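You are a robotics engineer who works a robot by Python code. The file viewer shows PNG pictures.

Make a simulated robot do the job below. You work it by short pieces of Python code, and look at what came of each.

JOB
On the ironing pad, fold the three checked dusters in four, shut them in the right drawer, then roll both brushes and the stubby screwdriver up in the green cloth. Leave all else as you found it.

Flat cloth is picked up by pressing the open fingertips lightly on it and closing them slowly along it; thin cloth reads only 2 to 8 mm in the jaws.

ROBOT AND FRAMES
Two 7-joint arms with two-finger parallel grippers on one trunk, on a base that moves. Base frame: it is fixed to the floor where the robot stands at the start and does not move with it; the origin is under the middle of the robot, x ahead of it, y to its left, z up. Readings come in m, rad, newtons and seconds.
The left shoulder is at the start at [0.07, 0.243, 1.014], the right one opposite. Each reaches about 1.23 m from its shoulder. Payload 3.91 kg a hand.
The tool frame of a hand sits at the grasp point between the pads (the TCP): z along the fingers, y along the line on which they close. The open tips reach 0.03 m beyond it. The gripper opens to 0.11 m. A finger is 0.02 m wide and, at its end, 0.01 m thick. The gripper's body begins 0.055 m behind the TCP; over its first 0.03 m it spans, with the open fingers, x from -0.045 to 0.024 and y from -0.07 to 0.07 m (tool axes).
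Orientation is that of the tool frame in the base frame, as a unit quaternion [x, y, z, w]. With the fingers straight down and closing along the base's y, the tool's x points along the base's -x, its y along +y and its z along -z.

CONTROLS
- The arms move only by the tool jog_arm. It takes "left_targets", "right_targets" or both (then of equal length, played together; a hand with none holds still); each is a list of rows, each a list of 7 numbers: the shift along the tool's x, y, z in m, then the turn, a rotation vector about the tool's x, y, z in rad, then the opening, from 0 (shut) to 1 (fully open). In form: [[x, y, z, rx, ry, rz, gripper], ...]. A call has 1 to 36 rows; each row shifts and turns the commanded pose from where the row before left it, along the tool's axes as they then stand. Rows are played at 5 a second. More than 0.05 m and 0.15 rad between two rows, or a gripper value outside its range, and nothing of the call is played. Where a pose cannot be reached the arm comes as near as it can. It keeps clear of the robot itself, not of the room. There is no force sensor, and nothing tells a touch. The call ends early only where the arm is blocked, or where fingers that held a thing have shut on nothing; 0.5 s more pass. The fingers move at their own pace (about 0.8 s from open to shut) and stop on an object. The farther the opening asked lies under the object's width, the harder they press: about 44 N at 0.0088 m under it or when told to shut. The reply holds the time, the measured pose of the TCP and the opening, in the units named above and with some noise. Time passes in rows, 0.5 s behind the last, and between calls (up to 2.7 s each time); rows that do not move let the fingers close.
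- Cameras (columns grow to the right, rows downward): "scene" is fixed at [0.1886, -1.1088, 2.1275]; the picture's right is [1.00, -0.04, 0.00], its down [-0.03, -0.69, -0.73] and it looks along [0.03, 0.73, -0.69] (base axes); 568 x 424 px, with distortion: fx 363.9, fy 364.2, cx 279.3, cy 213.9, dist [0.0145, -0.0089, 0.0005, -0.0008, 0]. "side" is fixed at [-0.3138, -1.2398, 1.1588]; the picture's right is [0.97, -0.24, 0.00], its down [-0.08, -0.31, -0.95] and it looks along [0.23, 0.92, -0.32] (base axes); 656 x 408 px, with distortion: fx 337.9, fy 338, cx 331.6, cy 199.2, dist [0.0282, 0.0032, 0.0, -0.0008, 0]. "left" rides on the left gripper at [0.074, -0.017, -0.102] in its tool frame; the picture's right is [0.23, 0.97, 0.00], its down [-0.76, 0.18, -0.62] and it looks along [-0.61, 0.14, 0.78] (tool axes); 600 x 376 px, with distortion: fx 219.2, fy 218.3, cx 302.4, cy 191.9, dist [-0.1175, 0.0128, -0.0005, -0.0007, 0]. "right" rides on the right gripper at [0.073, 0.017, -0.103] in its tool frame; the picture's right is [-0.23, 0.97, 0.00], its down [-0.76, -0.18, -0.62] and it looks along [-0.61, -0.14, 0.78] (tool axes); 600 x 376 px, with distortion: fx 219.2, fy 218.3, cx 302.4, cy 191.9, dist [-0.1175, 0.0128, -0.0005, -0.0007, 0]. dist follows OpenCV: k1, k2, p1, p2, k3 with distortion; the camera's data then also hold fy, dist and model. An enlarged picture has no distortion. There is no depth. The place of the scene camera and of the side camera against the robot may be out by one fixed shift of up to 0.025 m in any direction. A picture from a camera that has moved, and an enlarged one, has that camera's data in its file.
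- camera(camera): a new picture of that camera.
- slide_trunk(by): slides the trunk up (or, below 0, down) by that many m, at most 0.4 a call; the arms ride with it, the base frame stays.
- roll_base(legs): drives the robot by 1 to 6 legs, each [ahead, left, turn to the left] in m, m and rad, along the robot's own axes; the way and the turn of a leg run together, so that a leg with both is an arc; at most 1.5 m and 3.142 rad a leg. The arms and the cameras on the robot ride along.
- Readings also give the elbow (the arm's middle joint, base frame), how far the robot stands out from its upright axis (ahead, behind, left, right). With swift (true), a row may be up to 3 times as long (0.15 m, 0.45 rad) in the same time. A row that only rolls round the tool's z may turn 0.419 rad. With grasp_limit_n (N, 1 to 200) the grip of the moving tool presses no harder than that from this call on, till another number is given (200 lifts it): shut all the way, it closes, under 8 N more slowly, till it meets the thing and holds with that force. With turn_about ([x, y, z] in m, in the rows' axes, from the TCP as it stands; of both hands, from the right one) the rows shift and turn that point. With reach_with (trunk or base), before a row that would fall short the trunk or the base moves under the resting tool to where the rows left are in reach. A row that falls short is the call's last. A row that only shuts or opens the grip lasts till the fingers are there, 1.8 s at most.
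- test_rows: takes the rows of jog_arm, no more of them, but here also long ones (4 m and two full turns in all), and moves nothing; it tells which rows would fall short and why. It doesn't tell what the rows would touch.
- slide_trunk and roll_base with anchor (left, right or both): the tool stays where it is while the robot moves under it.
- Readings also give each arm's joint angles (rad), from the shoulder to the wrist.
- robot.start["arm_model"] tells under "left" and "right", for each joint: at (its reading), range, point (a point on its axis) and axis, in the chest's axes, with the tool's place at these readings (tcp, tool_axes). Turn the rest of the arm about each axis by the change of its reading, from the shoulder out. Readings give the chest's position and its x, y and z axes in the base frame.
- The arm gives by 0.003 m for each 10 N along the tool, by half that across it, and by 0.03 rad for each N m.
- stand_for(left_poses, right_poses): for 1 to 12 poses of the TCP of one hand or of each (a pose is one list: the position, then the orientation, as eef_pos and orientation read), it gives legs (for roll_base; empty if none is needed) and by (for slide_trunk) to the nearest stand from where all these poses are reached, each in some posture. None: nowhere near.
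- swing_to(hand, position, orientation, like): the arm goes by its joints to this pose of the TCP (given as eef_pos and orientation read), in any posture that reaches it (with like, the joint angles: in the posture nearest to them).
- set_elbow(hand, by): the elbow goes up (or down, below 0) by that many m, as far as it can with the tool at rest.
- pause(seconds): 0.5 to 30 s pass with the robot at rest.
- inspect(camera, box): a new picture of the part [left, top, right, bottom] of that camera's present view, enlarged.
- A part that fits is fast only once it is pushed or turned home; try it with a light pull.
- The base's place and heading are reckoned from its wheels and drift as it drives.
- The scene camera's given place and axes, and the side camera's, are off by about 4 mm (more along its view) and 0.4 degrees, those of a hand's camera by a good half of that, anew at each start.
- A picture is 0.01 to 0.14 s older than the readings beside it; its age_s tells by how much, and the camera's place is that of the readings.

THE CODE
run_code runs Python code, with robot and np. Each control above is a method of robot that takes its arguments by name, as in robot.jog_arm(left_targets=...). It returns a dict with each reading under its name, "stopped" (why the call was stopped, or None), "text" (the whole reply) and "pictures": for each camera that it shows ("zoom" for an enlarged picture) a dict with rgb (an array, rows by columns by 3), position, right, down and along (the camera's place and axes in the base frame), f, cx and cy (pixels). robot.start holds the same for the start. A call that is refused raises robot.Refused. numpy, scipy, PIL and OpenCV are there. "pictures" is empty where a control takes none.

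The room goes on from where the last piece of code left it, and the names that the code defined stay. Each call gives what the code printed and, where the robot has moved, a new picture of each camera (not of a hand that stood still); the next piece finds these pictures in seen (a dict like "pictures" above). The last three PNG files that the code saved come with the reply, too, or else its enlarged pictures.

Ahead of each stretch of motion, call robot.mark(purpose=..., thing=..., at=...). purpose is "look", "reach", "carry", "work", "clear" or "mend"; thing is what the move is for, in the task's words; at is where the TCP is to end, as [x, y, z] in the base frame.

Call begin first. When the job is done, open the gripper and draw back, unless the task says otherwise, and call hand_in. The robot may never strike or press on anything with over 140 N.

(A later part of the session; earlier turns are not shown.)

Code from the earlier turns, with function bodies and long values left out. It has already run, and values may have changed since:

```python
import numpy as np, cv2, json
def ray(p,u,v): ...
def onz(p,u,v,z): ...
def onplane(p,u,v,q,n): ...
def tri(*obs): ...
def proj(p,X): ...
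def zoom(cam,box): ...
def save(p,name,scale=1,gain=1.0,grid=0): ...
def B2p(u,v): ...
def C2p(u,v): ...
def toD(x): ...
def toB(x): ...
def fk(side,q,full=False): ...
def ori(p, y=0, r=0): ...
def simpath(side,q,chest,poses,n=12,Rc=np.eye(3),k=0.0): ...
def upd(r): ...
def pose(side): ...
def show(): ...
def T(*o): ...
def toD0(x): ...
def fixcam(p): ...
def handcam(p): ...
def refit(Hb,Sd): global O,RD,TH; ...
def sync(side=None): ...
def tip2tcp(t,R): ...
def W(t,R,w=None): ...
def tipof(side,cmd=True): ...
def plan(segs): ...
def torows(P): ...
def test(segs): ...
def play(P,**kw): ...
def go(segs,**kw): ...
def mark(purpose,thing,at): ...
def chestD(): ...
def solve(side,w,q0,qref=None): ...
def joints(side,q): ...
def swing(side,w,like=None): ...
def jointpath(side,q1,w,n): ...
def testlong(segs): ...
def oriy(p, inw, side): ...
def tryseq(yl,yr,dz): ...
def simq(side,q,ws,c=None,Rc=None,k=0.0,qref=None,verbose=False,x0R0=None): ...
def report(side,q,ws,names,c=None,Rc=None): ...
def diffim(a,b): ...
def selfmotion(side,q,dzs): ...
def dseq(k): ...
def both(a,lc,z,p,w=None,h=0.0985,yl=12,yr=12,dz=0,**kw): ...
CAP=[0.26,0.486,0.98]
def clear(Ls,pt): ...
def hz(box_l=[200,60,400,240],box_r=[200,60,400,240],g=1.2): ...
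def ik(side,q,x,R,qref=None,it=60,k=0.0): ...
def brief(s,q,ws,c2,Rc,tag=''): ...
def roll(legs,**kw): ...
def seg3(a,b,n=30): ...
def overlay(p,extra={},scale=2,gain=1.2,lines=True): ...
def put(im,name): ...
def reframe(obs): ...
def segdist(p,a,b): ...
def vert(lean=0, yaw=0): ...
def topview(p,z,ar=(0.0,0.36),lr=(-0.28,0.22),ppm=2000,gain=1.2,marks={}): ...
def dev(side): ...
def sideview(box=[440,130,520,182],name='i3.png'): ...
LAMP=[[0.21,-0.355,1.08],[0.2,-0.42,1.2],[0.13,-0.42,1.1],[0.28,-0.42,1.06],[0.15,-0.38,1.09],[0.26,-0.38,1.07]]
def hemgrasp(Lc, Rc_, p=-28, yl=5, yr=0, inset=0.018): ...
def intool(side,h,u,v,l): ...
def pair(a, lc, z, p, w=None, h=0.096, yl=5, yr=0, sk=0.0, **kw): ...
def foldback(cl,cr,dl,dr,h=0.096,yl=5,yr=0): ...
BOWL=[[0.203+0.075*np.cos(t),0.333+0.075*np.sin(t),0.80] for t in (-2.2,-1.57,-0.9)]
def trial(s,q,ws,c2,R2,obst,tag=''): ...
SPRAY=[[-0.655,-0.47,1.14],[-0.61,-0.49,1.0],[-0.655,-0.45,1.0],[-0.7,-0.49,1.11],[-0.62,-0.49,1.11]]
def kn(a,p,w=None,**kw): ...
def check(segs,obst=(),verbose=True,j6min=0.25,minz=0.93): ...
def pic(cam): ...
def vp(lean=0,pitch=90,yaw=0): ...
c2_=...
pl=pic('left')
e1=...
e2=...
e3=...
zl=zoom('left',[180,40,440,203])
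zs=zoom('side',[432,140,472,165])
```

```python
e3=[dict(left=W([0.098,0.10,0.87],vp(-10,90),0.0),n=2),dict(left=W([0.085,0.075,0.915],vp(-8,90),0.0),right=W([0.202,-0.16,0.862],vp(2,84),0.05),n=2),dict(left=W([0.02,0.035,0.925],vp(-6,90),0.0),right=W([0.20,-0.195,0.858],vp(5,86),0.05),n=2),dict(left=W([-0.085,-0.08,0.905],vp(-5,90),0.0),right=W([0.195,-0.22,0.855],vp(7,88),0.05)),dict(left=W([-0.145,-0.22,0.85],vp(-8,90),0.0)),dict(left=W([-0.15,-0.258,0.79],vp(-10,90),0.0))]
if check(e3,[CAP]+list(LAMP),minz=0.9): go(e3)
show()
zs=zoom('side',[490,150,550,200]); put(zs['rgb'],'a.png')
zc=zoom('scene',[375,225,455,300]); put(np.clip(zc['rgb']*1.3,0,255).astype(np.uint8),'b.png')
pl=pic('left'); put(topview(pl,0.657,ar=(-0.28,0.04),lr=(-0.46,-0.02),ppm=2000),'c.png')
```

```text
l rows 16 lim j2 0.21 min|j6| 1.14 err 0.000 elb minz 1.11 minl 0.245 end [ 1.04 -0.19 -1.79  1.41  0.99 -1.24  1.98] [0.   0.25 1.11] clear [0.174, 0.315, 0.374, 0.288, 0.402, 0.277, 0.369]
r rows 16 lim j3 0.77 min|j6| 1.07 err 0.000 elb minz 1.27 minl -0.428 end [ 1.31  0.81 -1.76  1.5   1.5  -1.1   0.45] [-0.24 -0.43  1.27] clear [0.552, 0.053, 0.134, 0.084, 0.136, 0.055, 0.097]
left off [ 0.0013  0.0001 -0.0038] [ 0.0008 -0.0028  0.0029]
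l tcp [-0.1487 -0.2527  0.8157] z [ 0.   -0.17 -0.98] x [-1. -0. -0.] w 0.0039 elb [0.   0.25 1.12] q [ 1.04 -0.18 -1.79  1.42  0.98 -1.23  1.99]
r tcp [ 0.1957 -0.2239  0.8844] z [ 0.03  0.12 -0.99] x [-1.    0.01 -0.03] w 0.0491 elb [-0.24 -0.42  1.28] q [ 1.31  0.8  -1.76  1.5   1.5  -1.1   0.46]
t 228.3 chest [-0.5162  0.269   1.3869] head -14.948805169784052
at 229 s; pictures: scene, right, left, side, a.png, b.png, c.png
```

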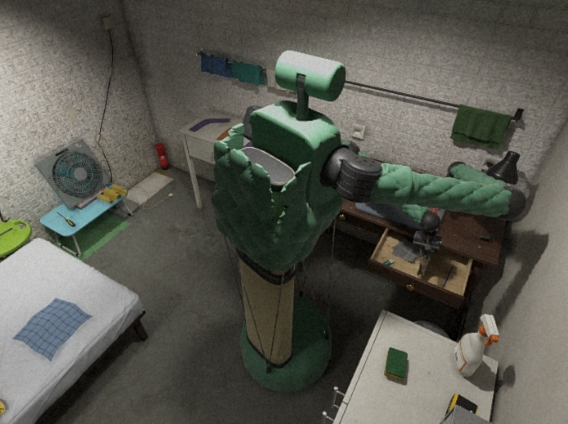

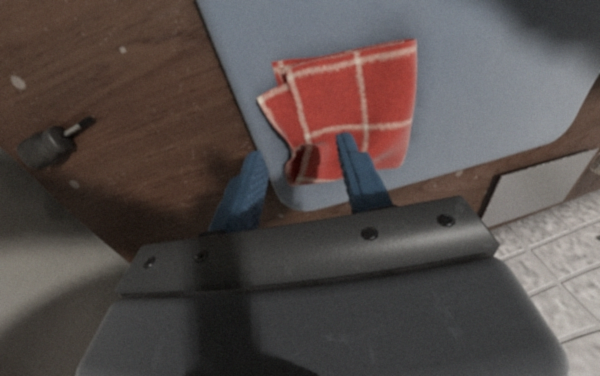

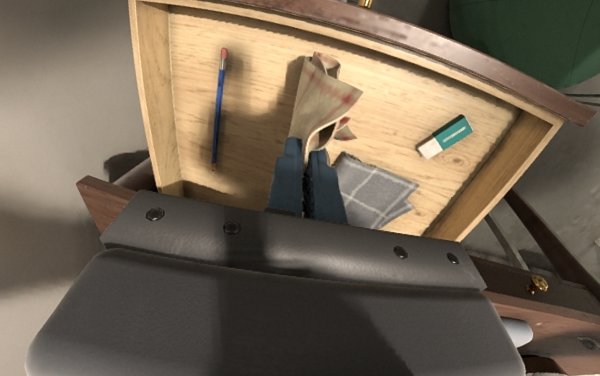

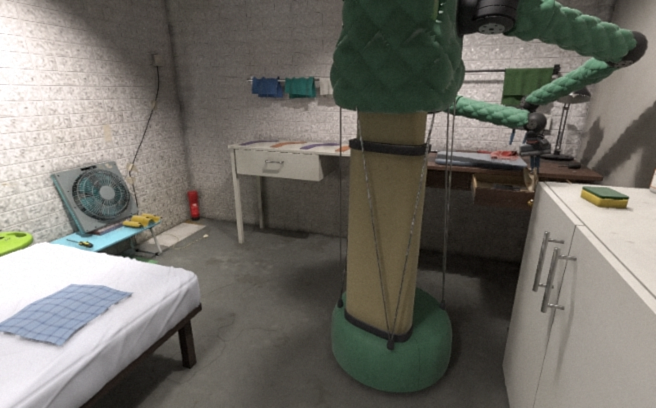

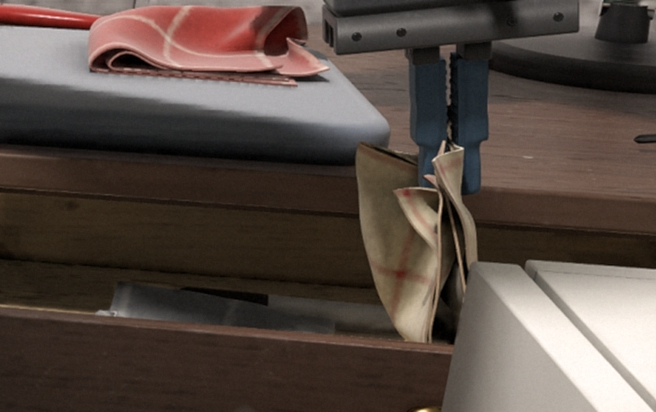

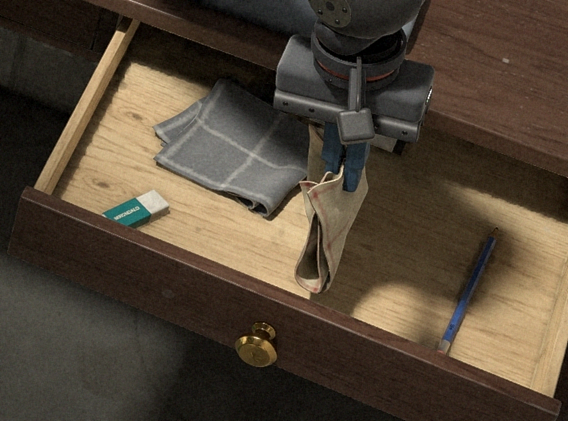

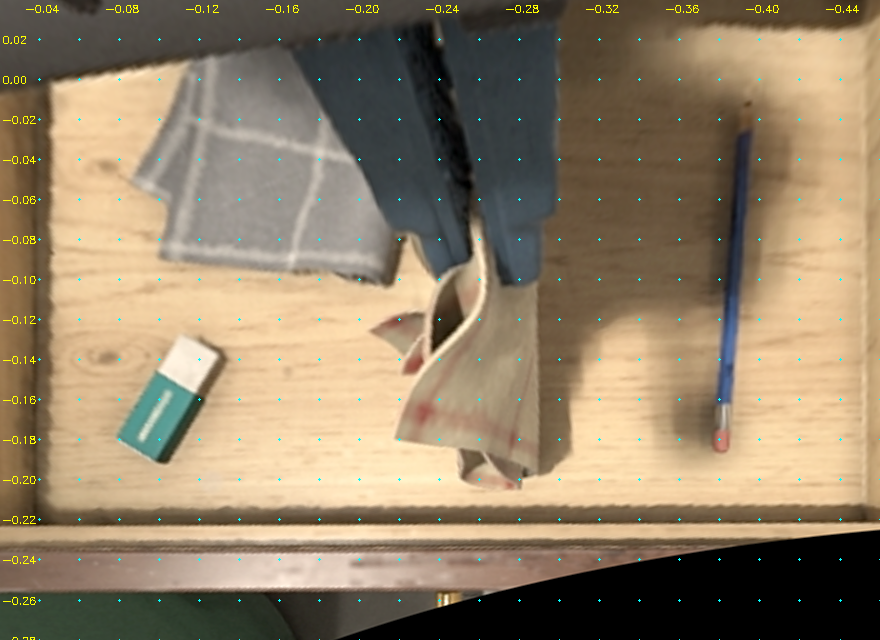

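```python
WALL=[[-0.235,l,0.73] for l in np.arange(-0.40,-0.03,0.03)]+[[a,-0.035,0.718] for a in np.arange(-0.22,0.0,0.03)]
e4=[dict(left=W([-0.152,-0.26,0.752],vp(-14,90),0.0),n=2),dict(left=W([-0.153,-0.238,0.732],vp(-18,90),0.0),n=2),dict(left=W([-0.154,-0.20,0.695],vp(-24,90),0.0),n=3),dict(left=W([-0.154,-0.172,0.668],vp(-28,90),0.0),n=3)]
e5=[dict(left=W([-0.154,-0.168,0.669],vp(-28,90),0.018),n=2),dict(left=W([-0.154,-0.150,0.690],vp(-28,90),0.028),n=2),dict(left=W([-0.152,-0.13,0.74],vp(-22,90),0.028),n=2)]
P_=plan(e4+e5); print(min(clear(P_['left'],o) for o in WALL))
if check(e4+e5,[],minz=0.9):
    go(e4); show(); print(dev('left'))
    zc=zoom('scene',[375,225,455,300]); put(np.clip(zc['rgb']*1.3,0,255).astype(np.uint8),'b.png')
```

```text
0.019438947672631574
l rows 16 lim j2 0.23 min|j6| 0.84 err 0.000 elb minz 1.03 minl 0.250 end [ 0.97  0.11 -1.85  1.73  0.71 -1.03  2.11] [0.04 0.4  1.07] clear []
left off [ 0.0011 -0.0001 -0.0032] [ 0.0007 -0.0066  0.0001]
l tcp [-0.1529 -0.158   0.6913] z [ 0.01 -0.47 -0.88] x [-1.   -0.   -0.01] w 0.0039 elb [-0.01  0.38  1.03] q [ 0.87  0.05 -1.87  1.53  0.59 -0.85  2.08]
r tcp [ 0.1956 -0.224   0.8842] z [ 0.03  0.12 -0.99] x [-1.    0.01 -0.03] w 0.0491 elb [-0.24 -0.42  1.28] q [ 1.31  0.8  -1.76  1.5   1.5  -1.1   0.45]
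t 231.1 chest [-0.5164  0.2711  1.3861] head -14.948805169784052
[ 0.0011 -0.0001 -0.0032]
at 231 s; pictures: scene, left, side, b.png
```

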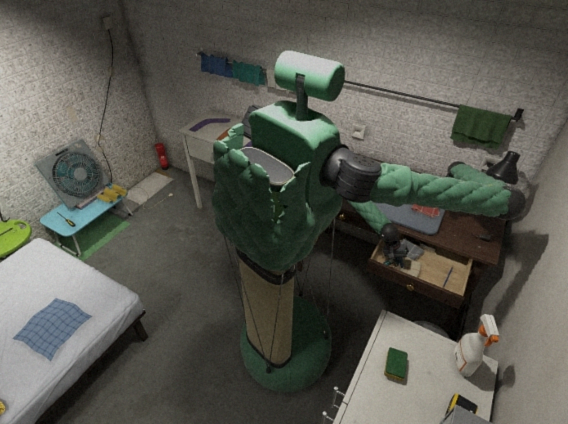

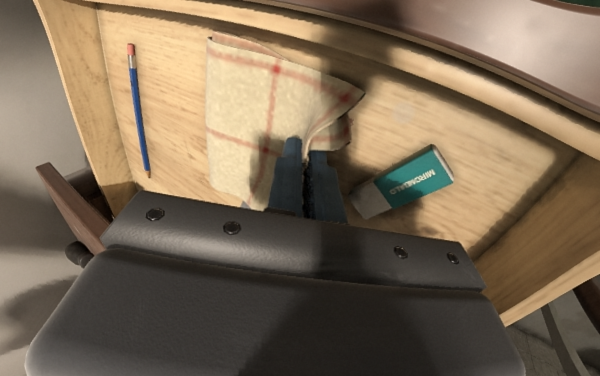

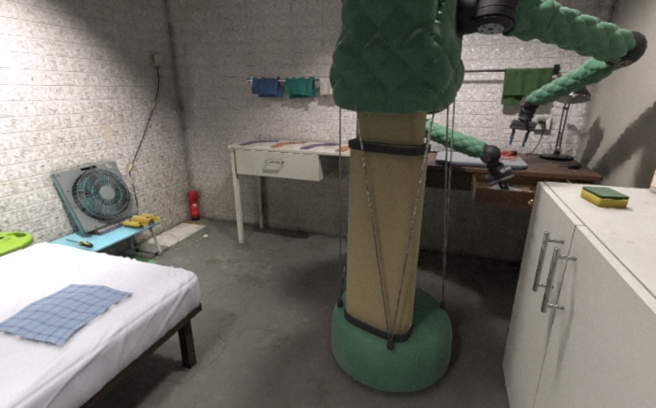

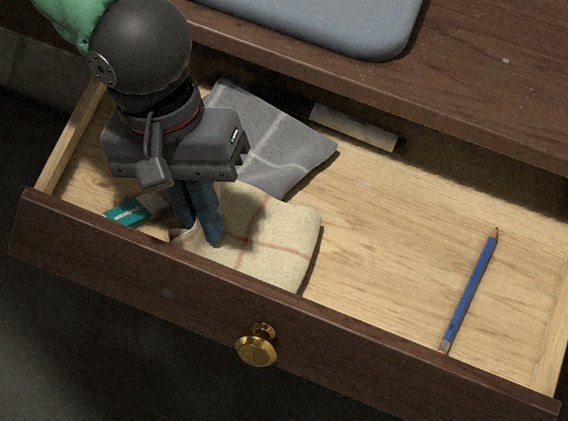

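```python
e5=[dict(left=W([-0.154,-0.168,0.672],vp(-28,90),0.018),n=2),dict(left=W([-0.154,-0.152,0.692],vp(-28,90),0.028),n=2),dict(left=W([-0.150,-0.125,0.75],vp(-20,90),0.03),n=2),dict(left=W([-0.10,-0.02,0.85],vp(-10,88),0.04)),dict(left=W([-0.03,0.10,0.90],vp(-5,85),0.05))]
mark('clear','beige checked duster',[-0.03,0.10,0.93])
if check(e5,[],minz=0.9): go(e5)
show()
zc=zoom('scene',[375,225,455,300]); put(np.clip(zc['rgb']*1.3,0,255).astype(np.uint8),'b.png')
zr=zoom('right',[220,20,460,200]); put(zr['rgb'],'a.png')
put(topview(handcam(zr),0.787,ar=(0.11,0.32),lr=(-0.29,-0.07),ppm=3500,gain=1.5),'c.png')
```

```text
l rows 14 lim j4 0.38 min|j6| 0.85 err 0.000 elb minz 1.03 minl 0.382 end [ 1.27  0.48 -1.83  2.13  1.   -1.34  2.02] [0.12 0.58 1.23] clear []
l tcp [-0.033   0.1016  0.9276] z [ 0.09 -0.08 -0.99] x [-1.   -0.01 -0.09] w 0.0499 elb [0.11 0.58 1.23] q [ 1.26  0.47 -1.84  2.13  0.99 -1.35  2.03]
r tcp [ 0.196  -0.2249  0.8839] z [ 0.03  0.12 -0.99] x [-1.    0.01 -0.03] w 0.0491 elb [-0.24 -0.43  1.28] q [ 1.31  0.81 -1.76  1.5   1.5  -1.09  0.45]
t 234.4 chest [-0.5149  0.2727  1.3862] head -14.948805169784052
at 234 s; pictures: scene, left, side, b.png, a.png, c.png
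```

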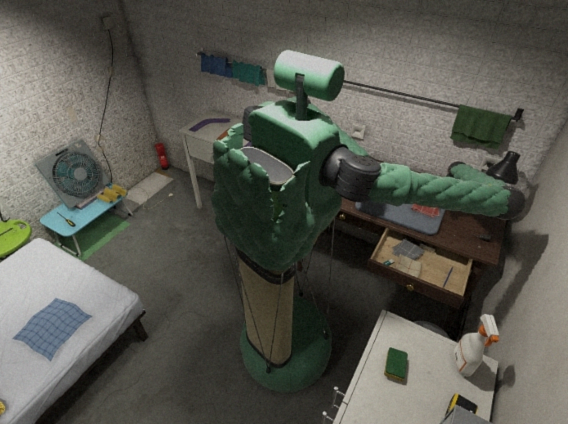

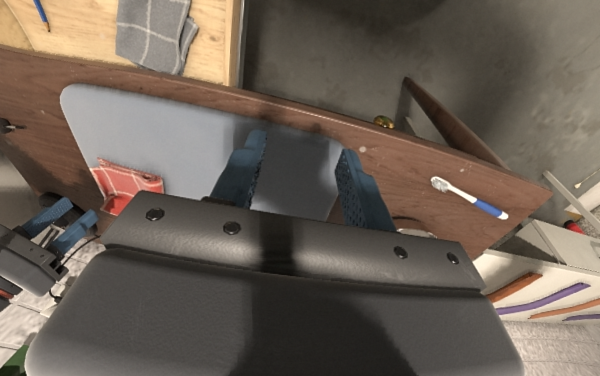

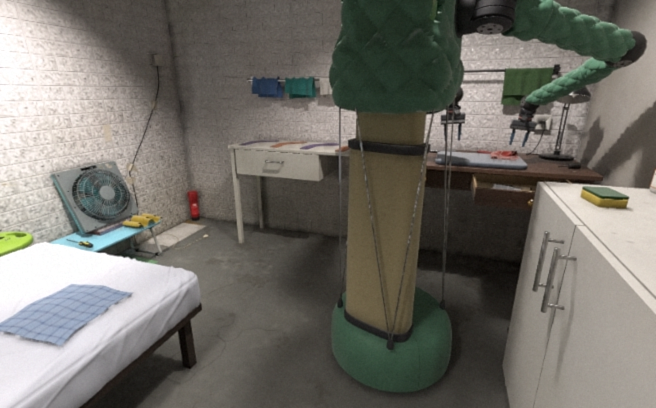

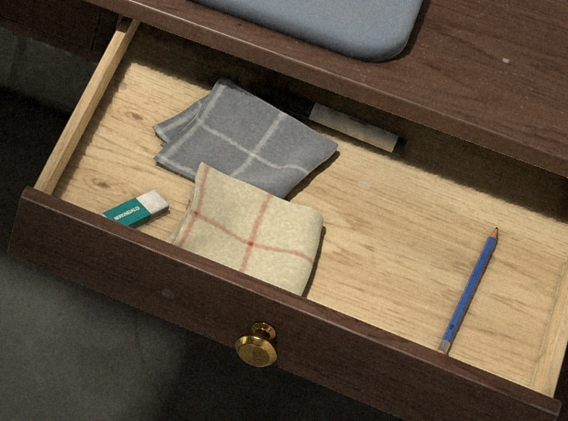

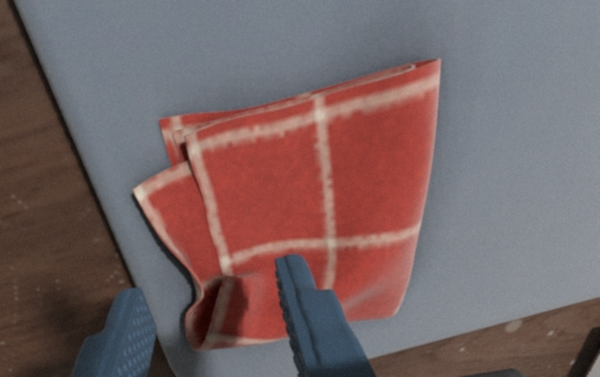

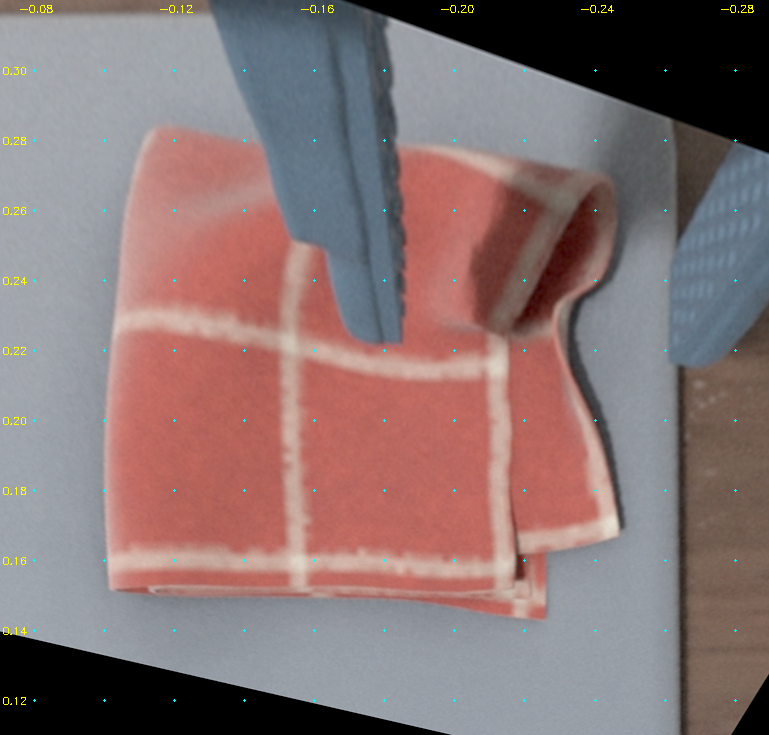

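```python
f1=[dict(right=W([0.197,-0.216,0.803],vp(4.5,90),0.064),n=2),dict(right=W([0.197,-0.214,0.788],vp(4,90),0.064),n=1),dict(right=W([0.197,-0.214,0.7836],vp(4,90),0.064),n=1)]
f2=[dict(right=W([0.197,-0.2035,0.7838],vp(4.7,90),0.043),n=3),dict(right=W([0.197,-0.1945,0.7840],vp(6.5,90),0.025),n=4),dict(right=W([0.197,-0.186,0.7850],vp(10,90),0.006),n=5),dict(right=W([0.197,-0.185,0.7850],vp(10,90),0.0),n=2)]
f3=[dict(right=W([0.197,-0.18,0.815],vp(10,90),0.0),n=2)]
f4=[dict(right=W([0.195,-0.155,0.87],vp(10,90),0.0),n=2),dict(right=W([0.17,-0.145,0.915],vp(8,90),0.0),n=2),dict(right=W([0.0,-0.21,0.92],vp(6,90),0.0)),dict(right=W([-0.085,-0.255,0.87],vp(8,88),0.0)),dict(right=W([-0.097,-0.262,0.79],vp(10,86),0.0))]
f5=[dict(right=W([-0.092,-0.262,0.745],vp(14,84),0.0),n=2),dict(right=W([-0.07,-0.34,0.668],vp(26,82),0.0),n=6)]
mark('reach','red checked duster',[0.197,-0.216,0.814])
if check(f1+f2+f3+f4+f5,list(LAMP)+list(SPRAY),minz=0.9):
    go(f1); print(dev('right'))
    mark('work','red checked duster',[0.197,-0.19,0.815])
    go(f2); print(dev('right')); show()
    zr=zoom('right',[180,40,440,203]); put(zr['rgb'],'a.png')
    mark('carry','red checked duster',[-0.07,-0.35,0.695])
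    go(f3); show()
    zs=zoom('side',[485,135,530,166]); put(zs['rgb'],'b.png')
```

```text
r rows 42 lim j4 0.44 min|j6| 0.61 err 0.000 elb minz 1.23 minl -0.514 end [ 0.97  1.15 -1.82  1.53  1.98 -0.63 -0.24] [-0.45 -0.49  1.23] clear [0.059, 0.147, 0.086, 0.146, 0.057, 0.102, 0.156, 0.212, 0.243, 0.209, 0.14]
right off [ 0.0021 -0.0006  0.0029] [-0.0046 -0.0052  0.0024]
[ 0.0021 -0.0006  0.0029]
right off [ 0.0026 -0.0033  0.0021] [-0.0061  0.0015 -0.0017]
[ 0.0026 -0.0033  0.0021]
l tcp [-0.0327  0.102   0.9277] z [ 0.09 -0.08 -0.99] x [-1.   -0.01 -0.09] w 0.0499 elb [0.11 0.58 1.23] q [ 1.26  0.47 -1.84  2.13  0.99 -1.35  2.03]
r tcp [ 0.1996 -0.1935  0.8166] z [-0.    0.17 -0.99] x [-1.  0.  0.] w 0.011 elb [-0.22 -0.4   1.24] q [ 1.23  0.73 -1.77  1.4   1.54 -1.04  0.41]
t 238.7 chest [-0.5156  0.273   1.3859] head -14.948805169784052
l tcp [-0.0329  0.1023  0.9281] z [ 0.09 -0.08 -0.99] x [-1.   -0.01 -0.09] w 0.0499 elb [0.11 0.58 1.23] q [ 1.26  0.47 -1.83  2.13  0.99 -1.35  2.03]
r tcp [ 0.1985 -0.1861  0.8442] z [-0.    0.17 -0.98] x [-1. -0.  0.] w 0.0109 elb [-0.22 -0.4   1.25] q [ 1.25  0.75 -1.75  1.45  1.54 -1.07  0.43]
t 239.5 chest [-0.5151  0.2734  1.3859] head -14.948805169784052
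at 240 s; pictures: scene, right, side, a.png, b.png
```

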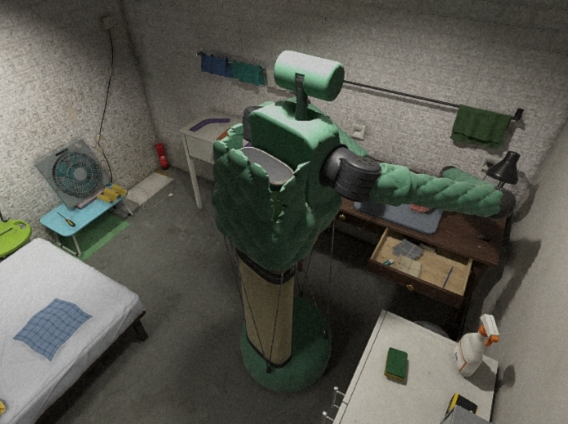

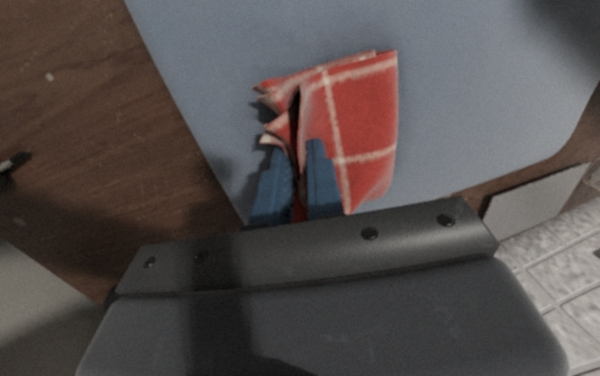

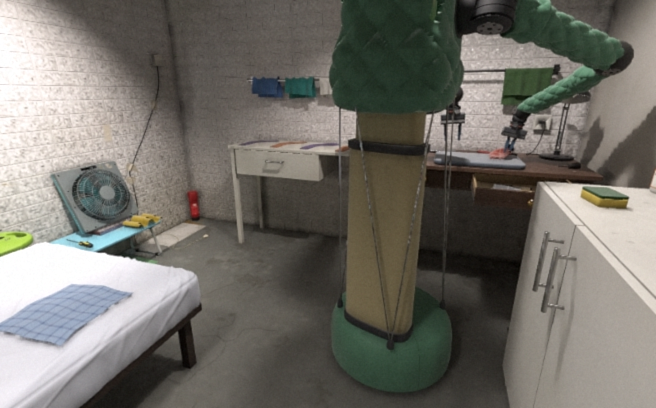

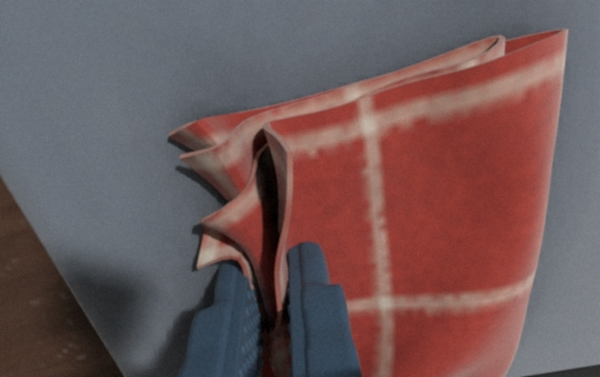

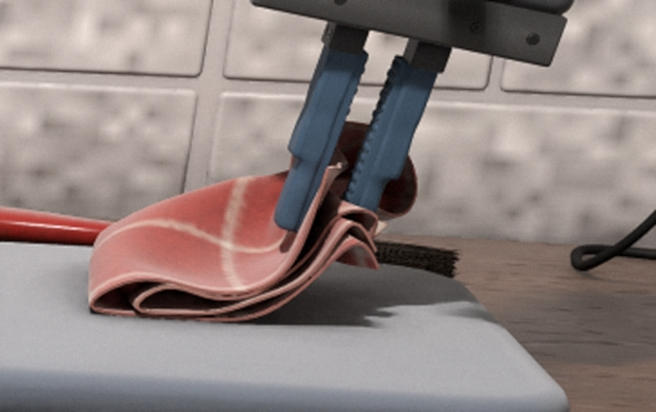

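```python
if check(f4,list(LAMP)+list(SPRAY),minz=0.9): go(f4)
show()
zs=zoom('side',[490,150,550,200]); put(zs['rgb'],'a.png')
zc=zoom('scene',[375,225,455,300]); put(np.clip(zc['rgb']*1.3,0,255).astype(np.uint8),'b.png')
pr=pic('right'); put(topview(pr,0.657,ar=(-0.28,0.04),lr=(-0.46,-0.02),ppm=2000,gain=1.5),'c.png')
```

```text
r rows 14 lim j4 0.45 min|j6| 0.84 err 0.000 elb minz 1.25 minl -0.514 end [ 1.18  1.25 -1.9   1.98  1.26 -0.84  0.54] [-0.47 -0.51  1.3 ] clear [0.08, 0.159, 0.104, 0.168, 0.077, 0.124, 0.17, 0.254, 0.28, 0.221, 0.165]
right off [ 0.0033 -0.0019 -0.0008] [0.0021 0.0006 0.0036]
l tcp [-0.0325  0.1019  0.9275] z [ 0.09 -0.08 -0.99] x [-1.   -0.01 -0.09] w 0.0499 elb [0.11 0.58 1.23] q [ 1.26  0.47 -1.83  2.13  0.99 -1.35  2.03]
r tcp [-0.0958 -0.2691  0.8187] z [ 0.07  0.18 -0.98] x [-1.    0.01 -0.07] w 0.0109 elb [-0.47 -0.51  1.3 ] q [ 1.19  1.24 -1.91  1.96  1.26 -0.83  0.54]
t 243.4 chest [-0.5177  0.2719  1.386 ] head -14.948805169784052
at 244 s; pictures: scene, right, side, a.png, b.png, c.png
```

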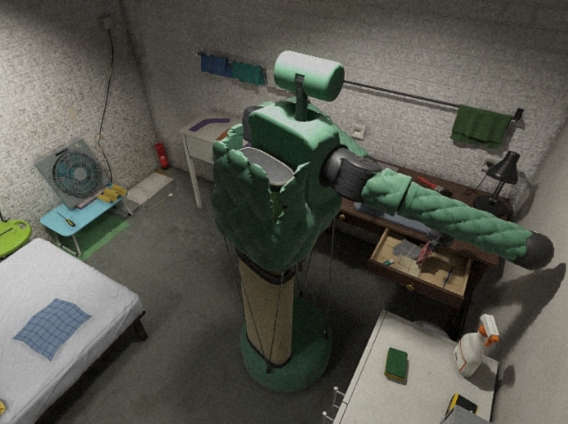

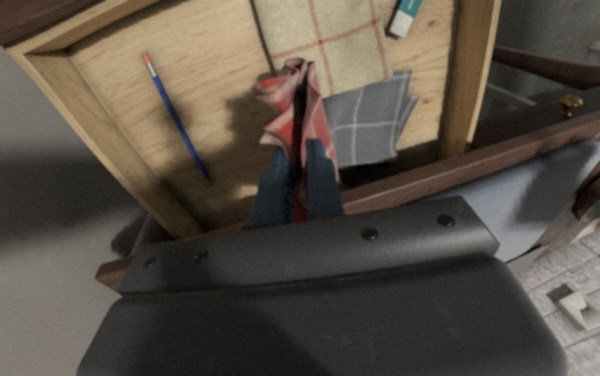

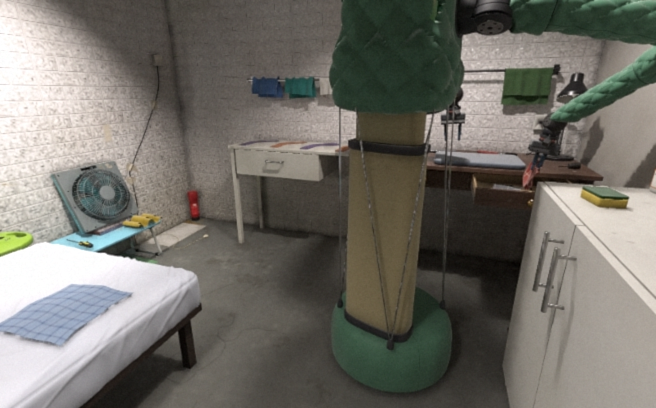

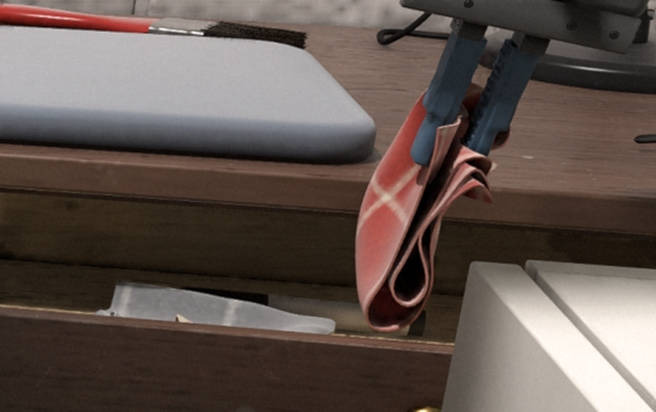

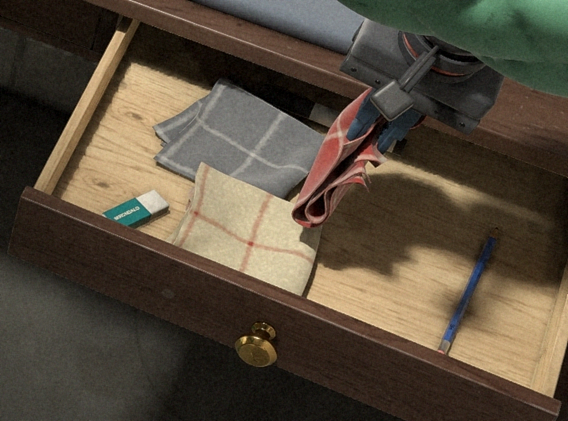

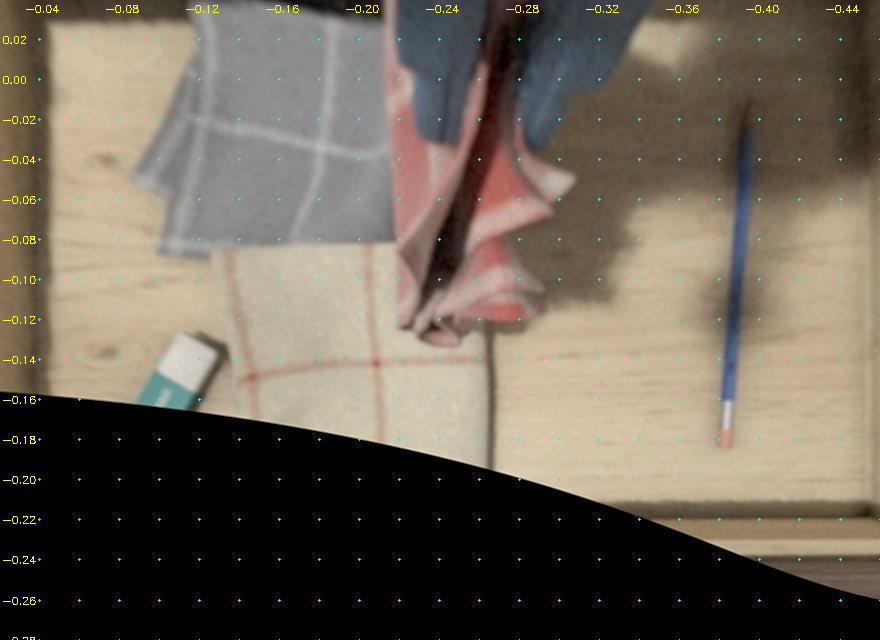

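```python
WALLR=[[a,-0.458,0.718] for a in np.arange(-0.22,0.0,0.03)]+[[0,l,z] for l in np.arange(-0.48,-0.2,0.03) for z in (0.735,0.757)]
f5=[dict(right=W([-0.093,-0.289,0.762],vp(12,84),0.0),n=2),dict(right=W([-0.090,-0.291,0.735],vp(14,82),0.0),n=2),dict(right=W([-0.084,-0.312,0.705],vp(18,80),0.0),n=2),dict(right=W([-0.068,-0.336,0.672],vp(22,79),0.0),n=4)]
f6=[dict(right=W([-0.068,-0.340,0.674],vp(22,79),0.026),n=2),dict(right=W([-0.072,-0.350,0.70],vp(22,79),0.036),n=2),dict(right=W([-0.10,-0.335,0.76],vp(14,78),0.04),n=2)]
P_=plan(f5+f6); print(min(clear(P_['right'],o) for o in WALLR))
if check(f5+f6,list(SPRAY),minz=0.9):
    go(f5); show()
    zc=zoom('scene',[375,225,455,300]); put(np.clip(zc['rgb']*1.3,0,255).astype(np.uint8),'b.png')
```

```text
0.022925004728580792
r rows 16 lim j4 0.59 min|j6| 0.54 err 0.000 elb minz 1.24 minl -0.514 end [ 1.14  1.31 -1.92  1.84  1.41 -0.6   0.29] [-0.51 -0.51  1.3 ] clear [0.148, 0.215, 0.245, 0.198, 0.14]
right off [ 0.0019 -0.002  -0.0006] [ 0.0044 -0.0007  0.0039]
l tcp [-0.0326  0.102   0.9276] z [ 0.09 -0.08 -0.99] x [-1.   -0.01 -0.09] w 0.0499 elb [0.11 0.58 1.23] q [ 1.26  0.48 -1.84  2.13  0.99 -1.35  2.03]
r tcp [-0.0718 -0.349   0.6987] z [ 0.19  0.37 -0.91] x [-0.98  0.07 -0.18] w 0.0108 elb [-0.45 -0.49  1.24] q [ 0.98  1.16 -1.83  1.57  1.83 -0.54 -0.12]
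t 247.5 chest [-0.5177  0.2716  1.3861] head -14.948805169784052
at 248 s; pictures: scene, right, side, b.png
```

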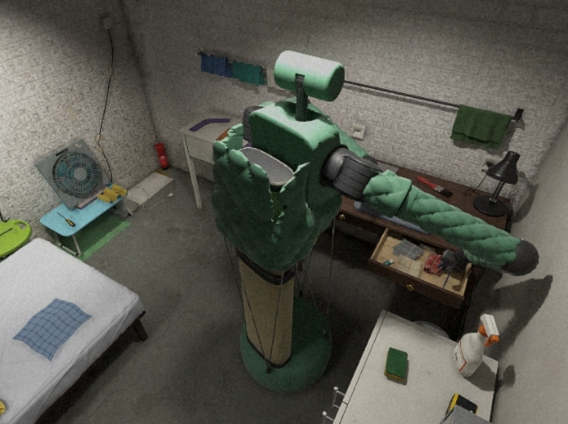

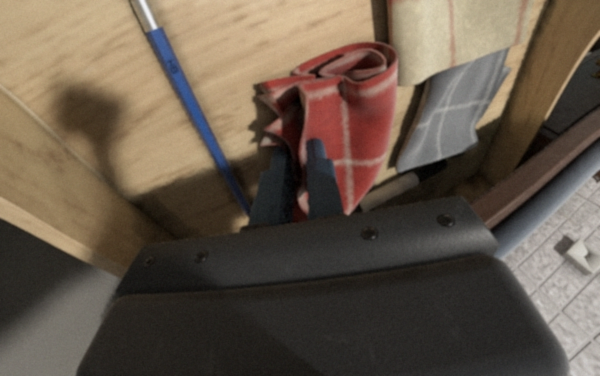

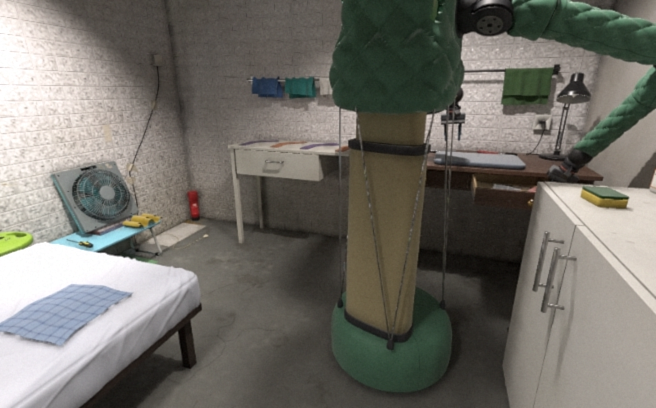

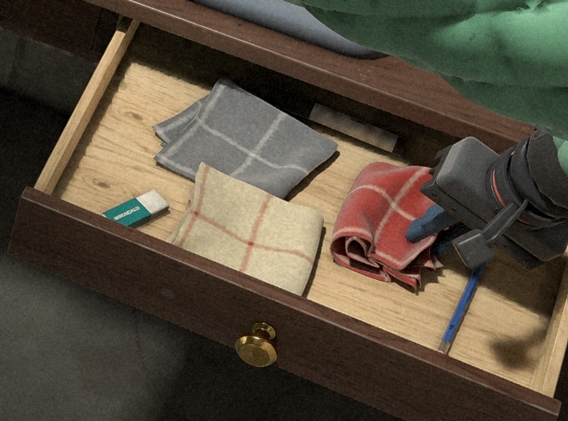

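```python
zr=zoom('right',[230,20,430,180]); put(np.clip(zr['rgb']*1.5,0,255).astype(np.uint8),'a.png')
zc=zoom('scene',[415,248,448,281]); put(np.clip(zc['rgb']*1.6,0,255).astype(np.uint8),'b.png')
put(topview(handcam(zoom('right',[150,0,470,200])),0.660,ar=(-0.18,0.04),lr=(-0.44,-0.20),ppm=3500,gain=1.5),'c.png')
```

```text
at 248 s; pictures: a.png, b.png, c.png
```

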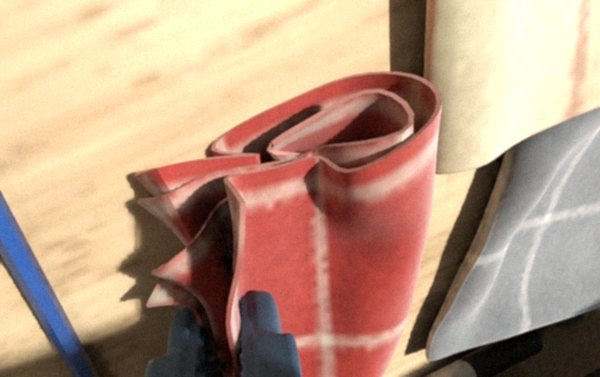

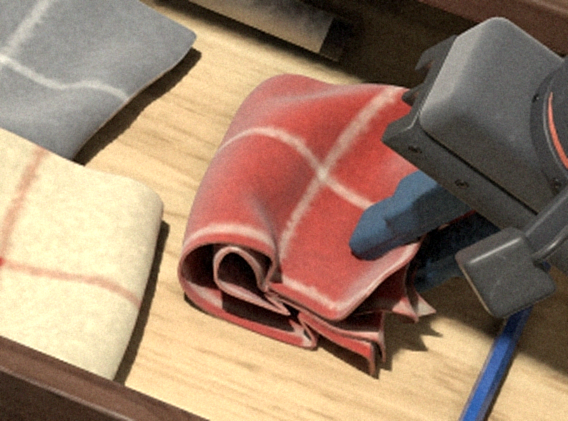

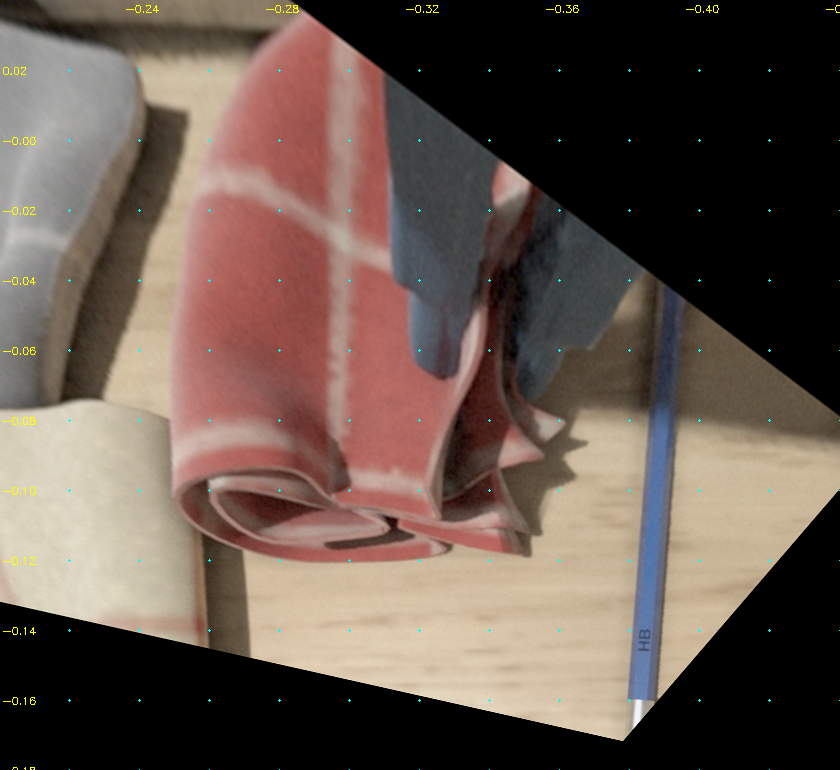

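```python
f7=[dict(right=W([-0.068,-0.350,0.695],vp(22,79),0.0),n=2),dict(right=W([-0.068,-0.370,0.692],vp(22,79),0.0),n=2),dict(right=W([-0.068,-0.376,0.680],vp(20,79),0.0),n=1)]
P_=plan(f7); print(min(clear(P_['right'],o) for o in WALLR))
mark('mend','red checked duster',[-0.073,-0.386,0.708])
if check(f7,list(SPRAY),minz=0.9): go(f7)
show()
zr=zoom('right',[230,20,460,180]); put(np.clip(zr['rgb']*1.5,0,255).astype(np.uint8),'a.png')
zc=zoom('scene',[415,248,455,285]); put(np.clip(zc['rgb']*1.6,0,255).astype(np.uint8),'b.png')
```

```text
0.00020157685624533697
r rows 5 lim j3 0.73 min|j6| 0.56 err 0.000 elb minz 1.25 minl -0.501 end [ 1.    1.18 -1.83  1.54  1.84 -0.58 -0.15] [-0.46 -0.5   1.25] clear [0.148, 0.215, 0.244, 0.2, 0.135]
l tcp [-0.0325  0.1022  0.9274] z [ 0.09 -0.08 -0.99] x [-1.   -0.01 -0.09] w 0.0499 elb [0.11 0.58 1.23] q [ 1.26  0.48 -1.84  2.13  0.99 -1.35  2.03]
r tcp [-0.0716 -0.3869  0.7067] z [ 0.19  0.34 -0.92] x [-0.98  0.06 -0.18] w 0.0108 elb [-0.46 -0.49  1.25] q [ 0.99  1.18 -1.83  1.54  1.85 -0.56 -0.16]
t 249.0 chest [-0.5175  0.2715  1.3875] head -14.948805169784052
at 249 s; pictures: scene, right, side, a.png, b.png
```

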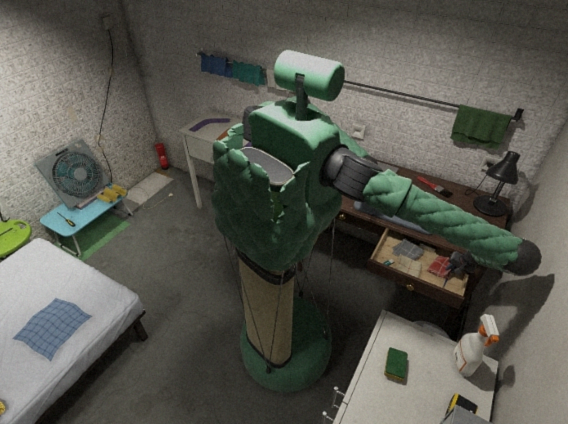

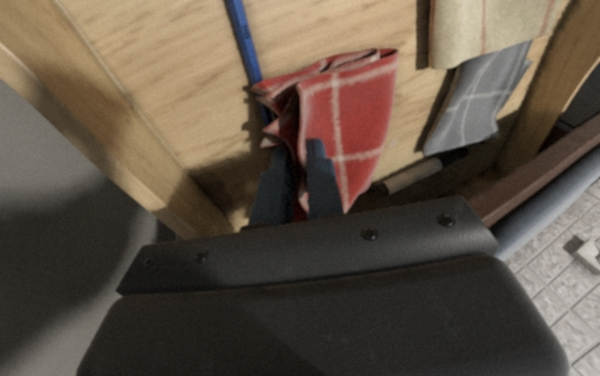

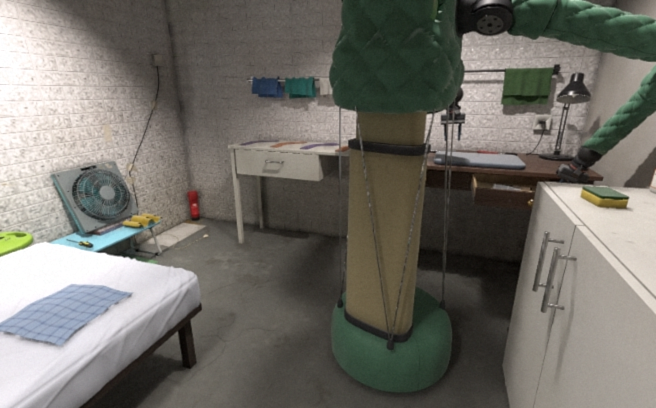

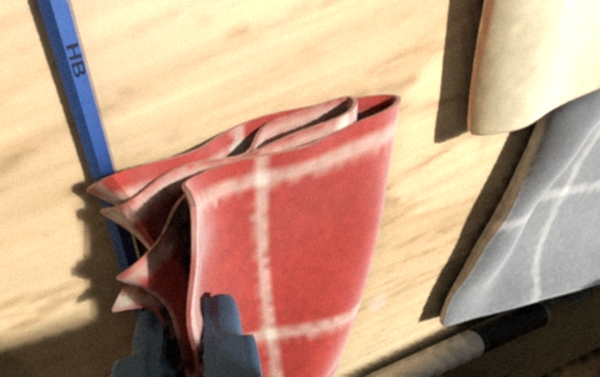

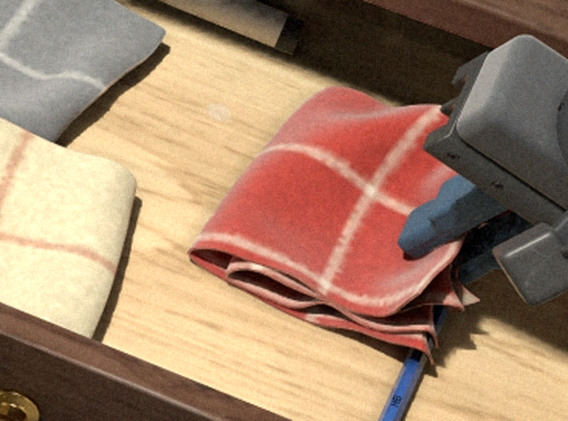

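```python
f8=[dict(right=W([-0.068,-0.351,0.678],vp(20,79),0.0),n=3)]
go(f8); show()
zr=zoom('right',[230,20,460,180]); put(np.clip(zr['rgb']*1.5,0,255).astype(np.uint8),'a.png')
zc=zoom('scene',[415,248,455,285]); put(np.clip(zc['rgb']*1.6,0,255).astype(np.uint8),'b.png')
```

```text
l tcp [-0.0327  0.1021  0.9277] z [ 0.09 -0.08 -0.99] x [-1.   -0.01 -0.09] w 0.0499 elb [0.11 0.58 1.23] q [ 1.26  0.48 -1.84  2.13  0.99 -1.35  2.03]
r tcp [-0.0721 -0.3622  0.7053] z [ 0.19  0.34 -0.92] x [-0.98  0.06 -0.18] w 0.0108 elb [-0.45 -0.49  1.25] q [ 1.    1.17 -1.84  1.58  1.78 -0.55 -0.08]
t 250.0 chest [-0.5178  0.2717  1.3875] head -14.948805169784052
at 250 s; pictures: scene, right, side, a.png, b.png
```

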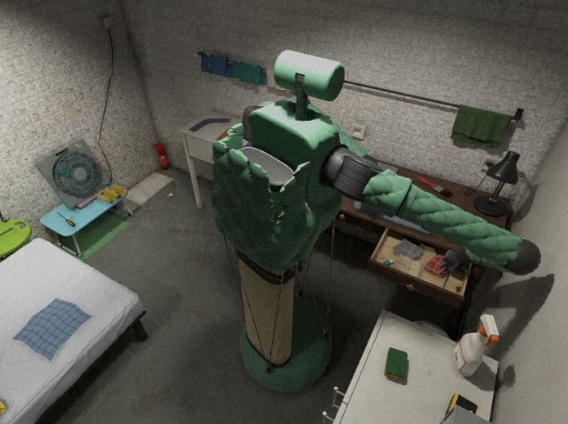

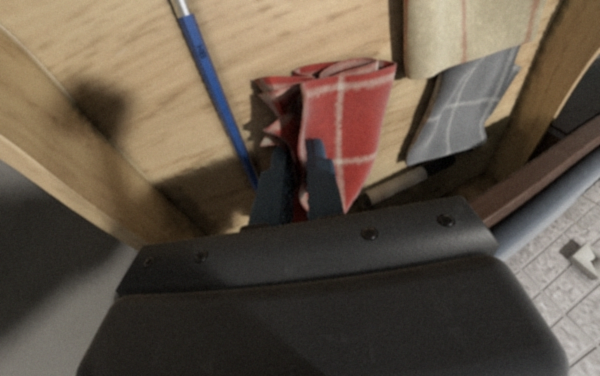

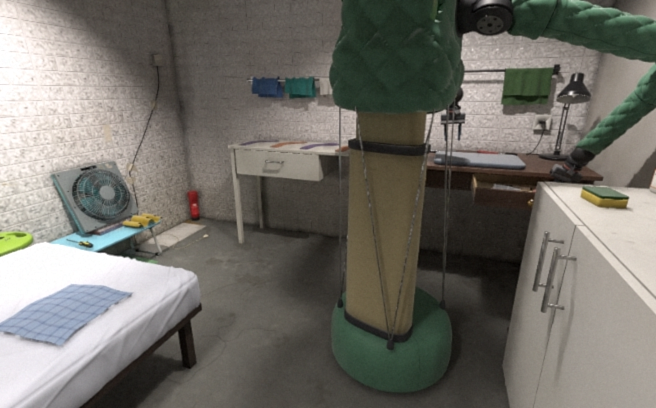

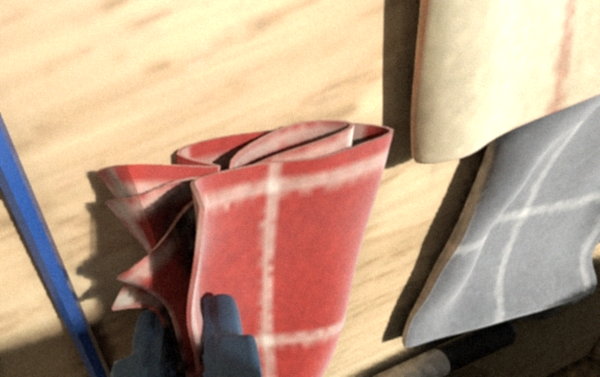

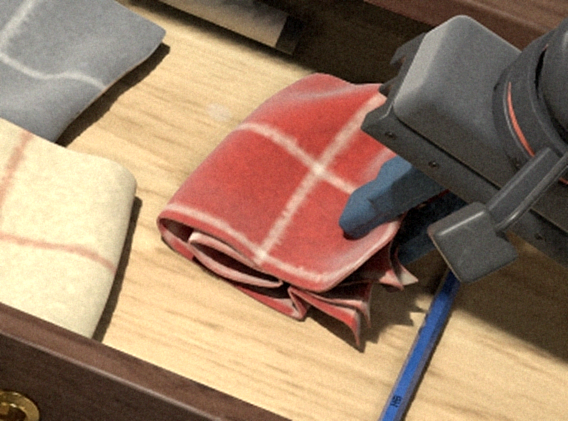

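```python
f9=[dict(right=W([-0.068,-0.366,0.690],vp(16,79),0.0),n=2),dict(right=W([-0.068,-0.378,0.682],vp(13,79),0.0),n=2)]
f10=[dict(right=W([-0.068,-0.382,0.682],vp(12,79),0.03),n=2),dict(right=W([-0.069,-0.390,0.705],vp(12,79),0.042),n=2),dict(right=W([-0.09,-0.375,0.76],vp(10,76),0.045),n=2)]
P_=plan(f9+f10); cw=min(clear(P_['right'],o) for o in WALLR); print(cw)
if check(f9+f10,list(SPRAY),minz=0.9) and cw>0.005:
    go(f9)
    zr=zoom('right',[230,20,460,180]); put(np.clip(zr['rgb']*1.5,0,255).astype(np.uint8),'a.png')
    mark('clear','red checked duster',[-0.097,-0.38,0.79])
    go(f10); show()
    zc=zoom('scene',[410,245,455,285]); put(np.clip(zc['rgb']*1.6,0,255).astype(np.uint8),'b.png')
    pr=pic('right'); put(topview(pr,0.660,ar=(-0.24,0.06),lr=(-0.46,-0.08),ppm=2300,gain=1.5),'c.png')
```

```text
0.0
r rows 10 lim j3 0.66 min|j6| 0.55 err 0.000 elb minz 1.25 minl -0.514 end [ 1.13  1.32 -1.9   1.8   1.35 -0.59  0.29] [-0.51 -0.51  1.3 ] clear [0.147, 0.222, 0.251, 0.196, 0.143]
at 250 s; pictures: none, as the robot has not moved
```

```python
def clear(Ls,pt):
    m=9
    for x,R,g in Ls:
        d=R.T@(np.array(pt)-x); hw=g*0.055+0.016
        for lo,hi in (([-0.012,-hw,-0.055],[0.012,hw,0.03]),([-0.045,-0.07,-0.12],[0.03,0.07,-0.055]),([-0.07,-0.035,-0.15],[0.0,0.035,-0.075]),([0.04,-0.04,-0.14],[0.1,0.04,-0.08])):
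            m=min(m,np.linalg.norm(d-np.clip(d,lo,hi)))
        m=min(m,np.linalg.norm(d-[0,0,np.clip(d[2],-0.19,-0.13)])-0.046)
    return float(m)
cw=min(clear(P_['right'],o) for o in WALLR); print(cw)
if cw>0.008:
    mark('mend','red checked duster',[-0.073,-0.385,0.71])
    go(f9)
    zr=zoom('right',[230,20,460,180]); put(np.clip(zr['rgb']*1.5,0,255).astype(np.uint8),'a.png')
    mark('clear','red checked duster',[-0.097,-0.38,0.79])
    go(f10); show()
    zc=zoom('scene',[410,245,455,285]); put(np.clip(zc['rgb']*1.6,0,255).astype(np.uint8),'b.png')
    pr=pic('right'); put(topview(pr,0.660,ar=(-0.24,0.06),lr=(-0.46,-0.08),ppm=2300,gain=1.5),'c.png')
```

```text
0.022078403883699287
right off [ 0.0022 -0.0013 -0.0006] [-0.0018  0.0017  0.0006]
l tcp [-0.033   0.1026  0.9278] z [ 0.09 -0.08 -0.99] x [-1.   -0.01 -0.09] w 0.0499 elb [0.11 0.58 1.23] q [ 1.26  0.48 -1.84  2.13  0.99 -1.35  2.03]
r tcp [-0.0954 -0.3808  0.7889] z [ 0.24  0.17 -0.96] x [-0.97  0.04 -0.24] w 0.045 elb [-0.51 -0.51  1.3 ] q [ 1.13  1.32 -1.89  1.8   1.36 -0.59  0.29]
t 252.9 chest [-0.5195  0.2721  1.3863] head -14.948805169784052
at 253 s; pictures: scene, right, side, a.png, b.png, c.png
```

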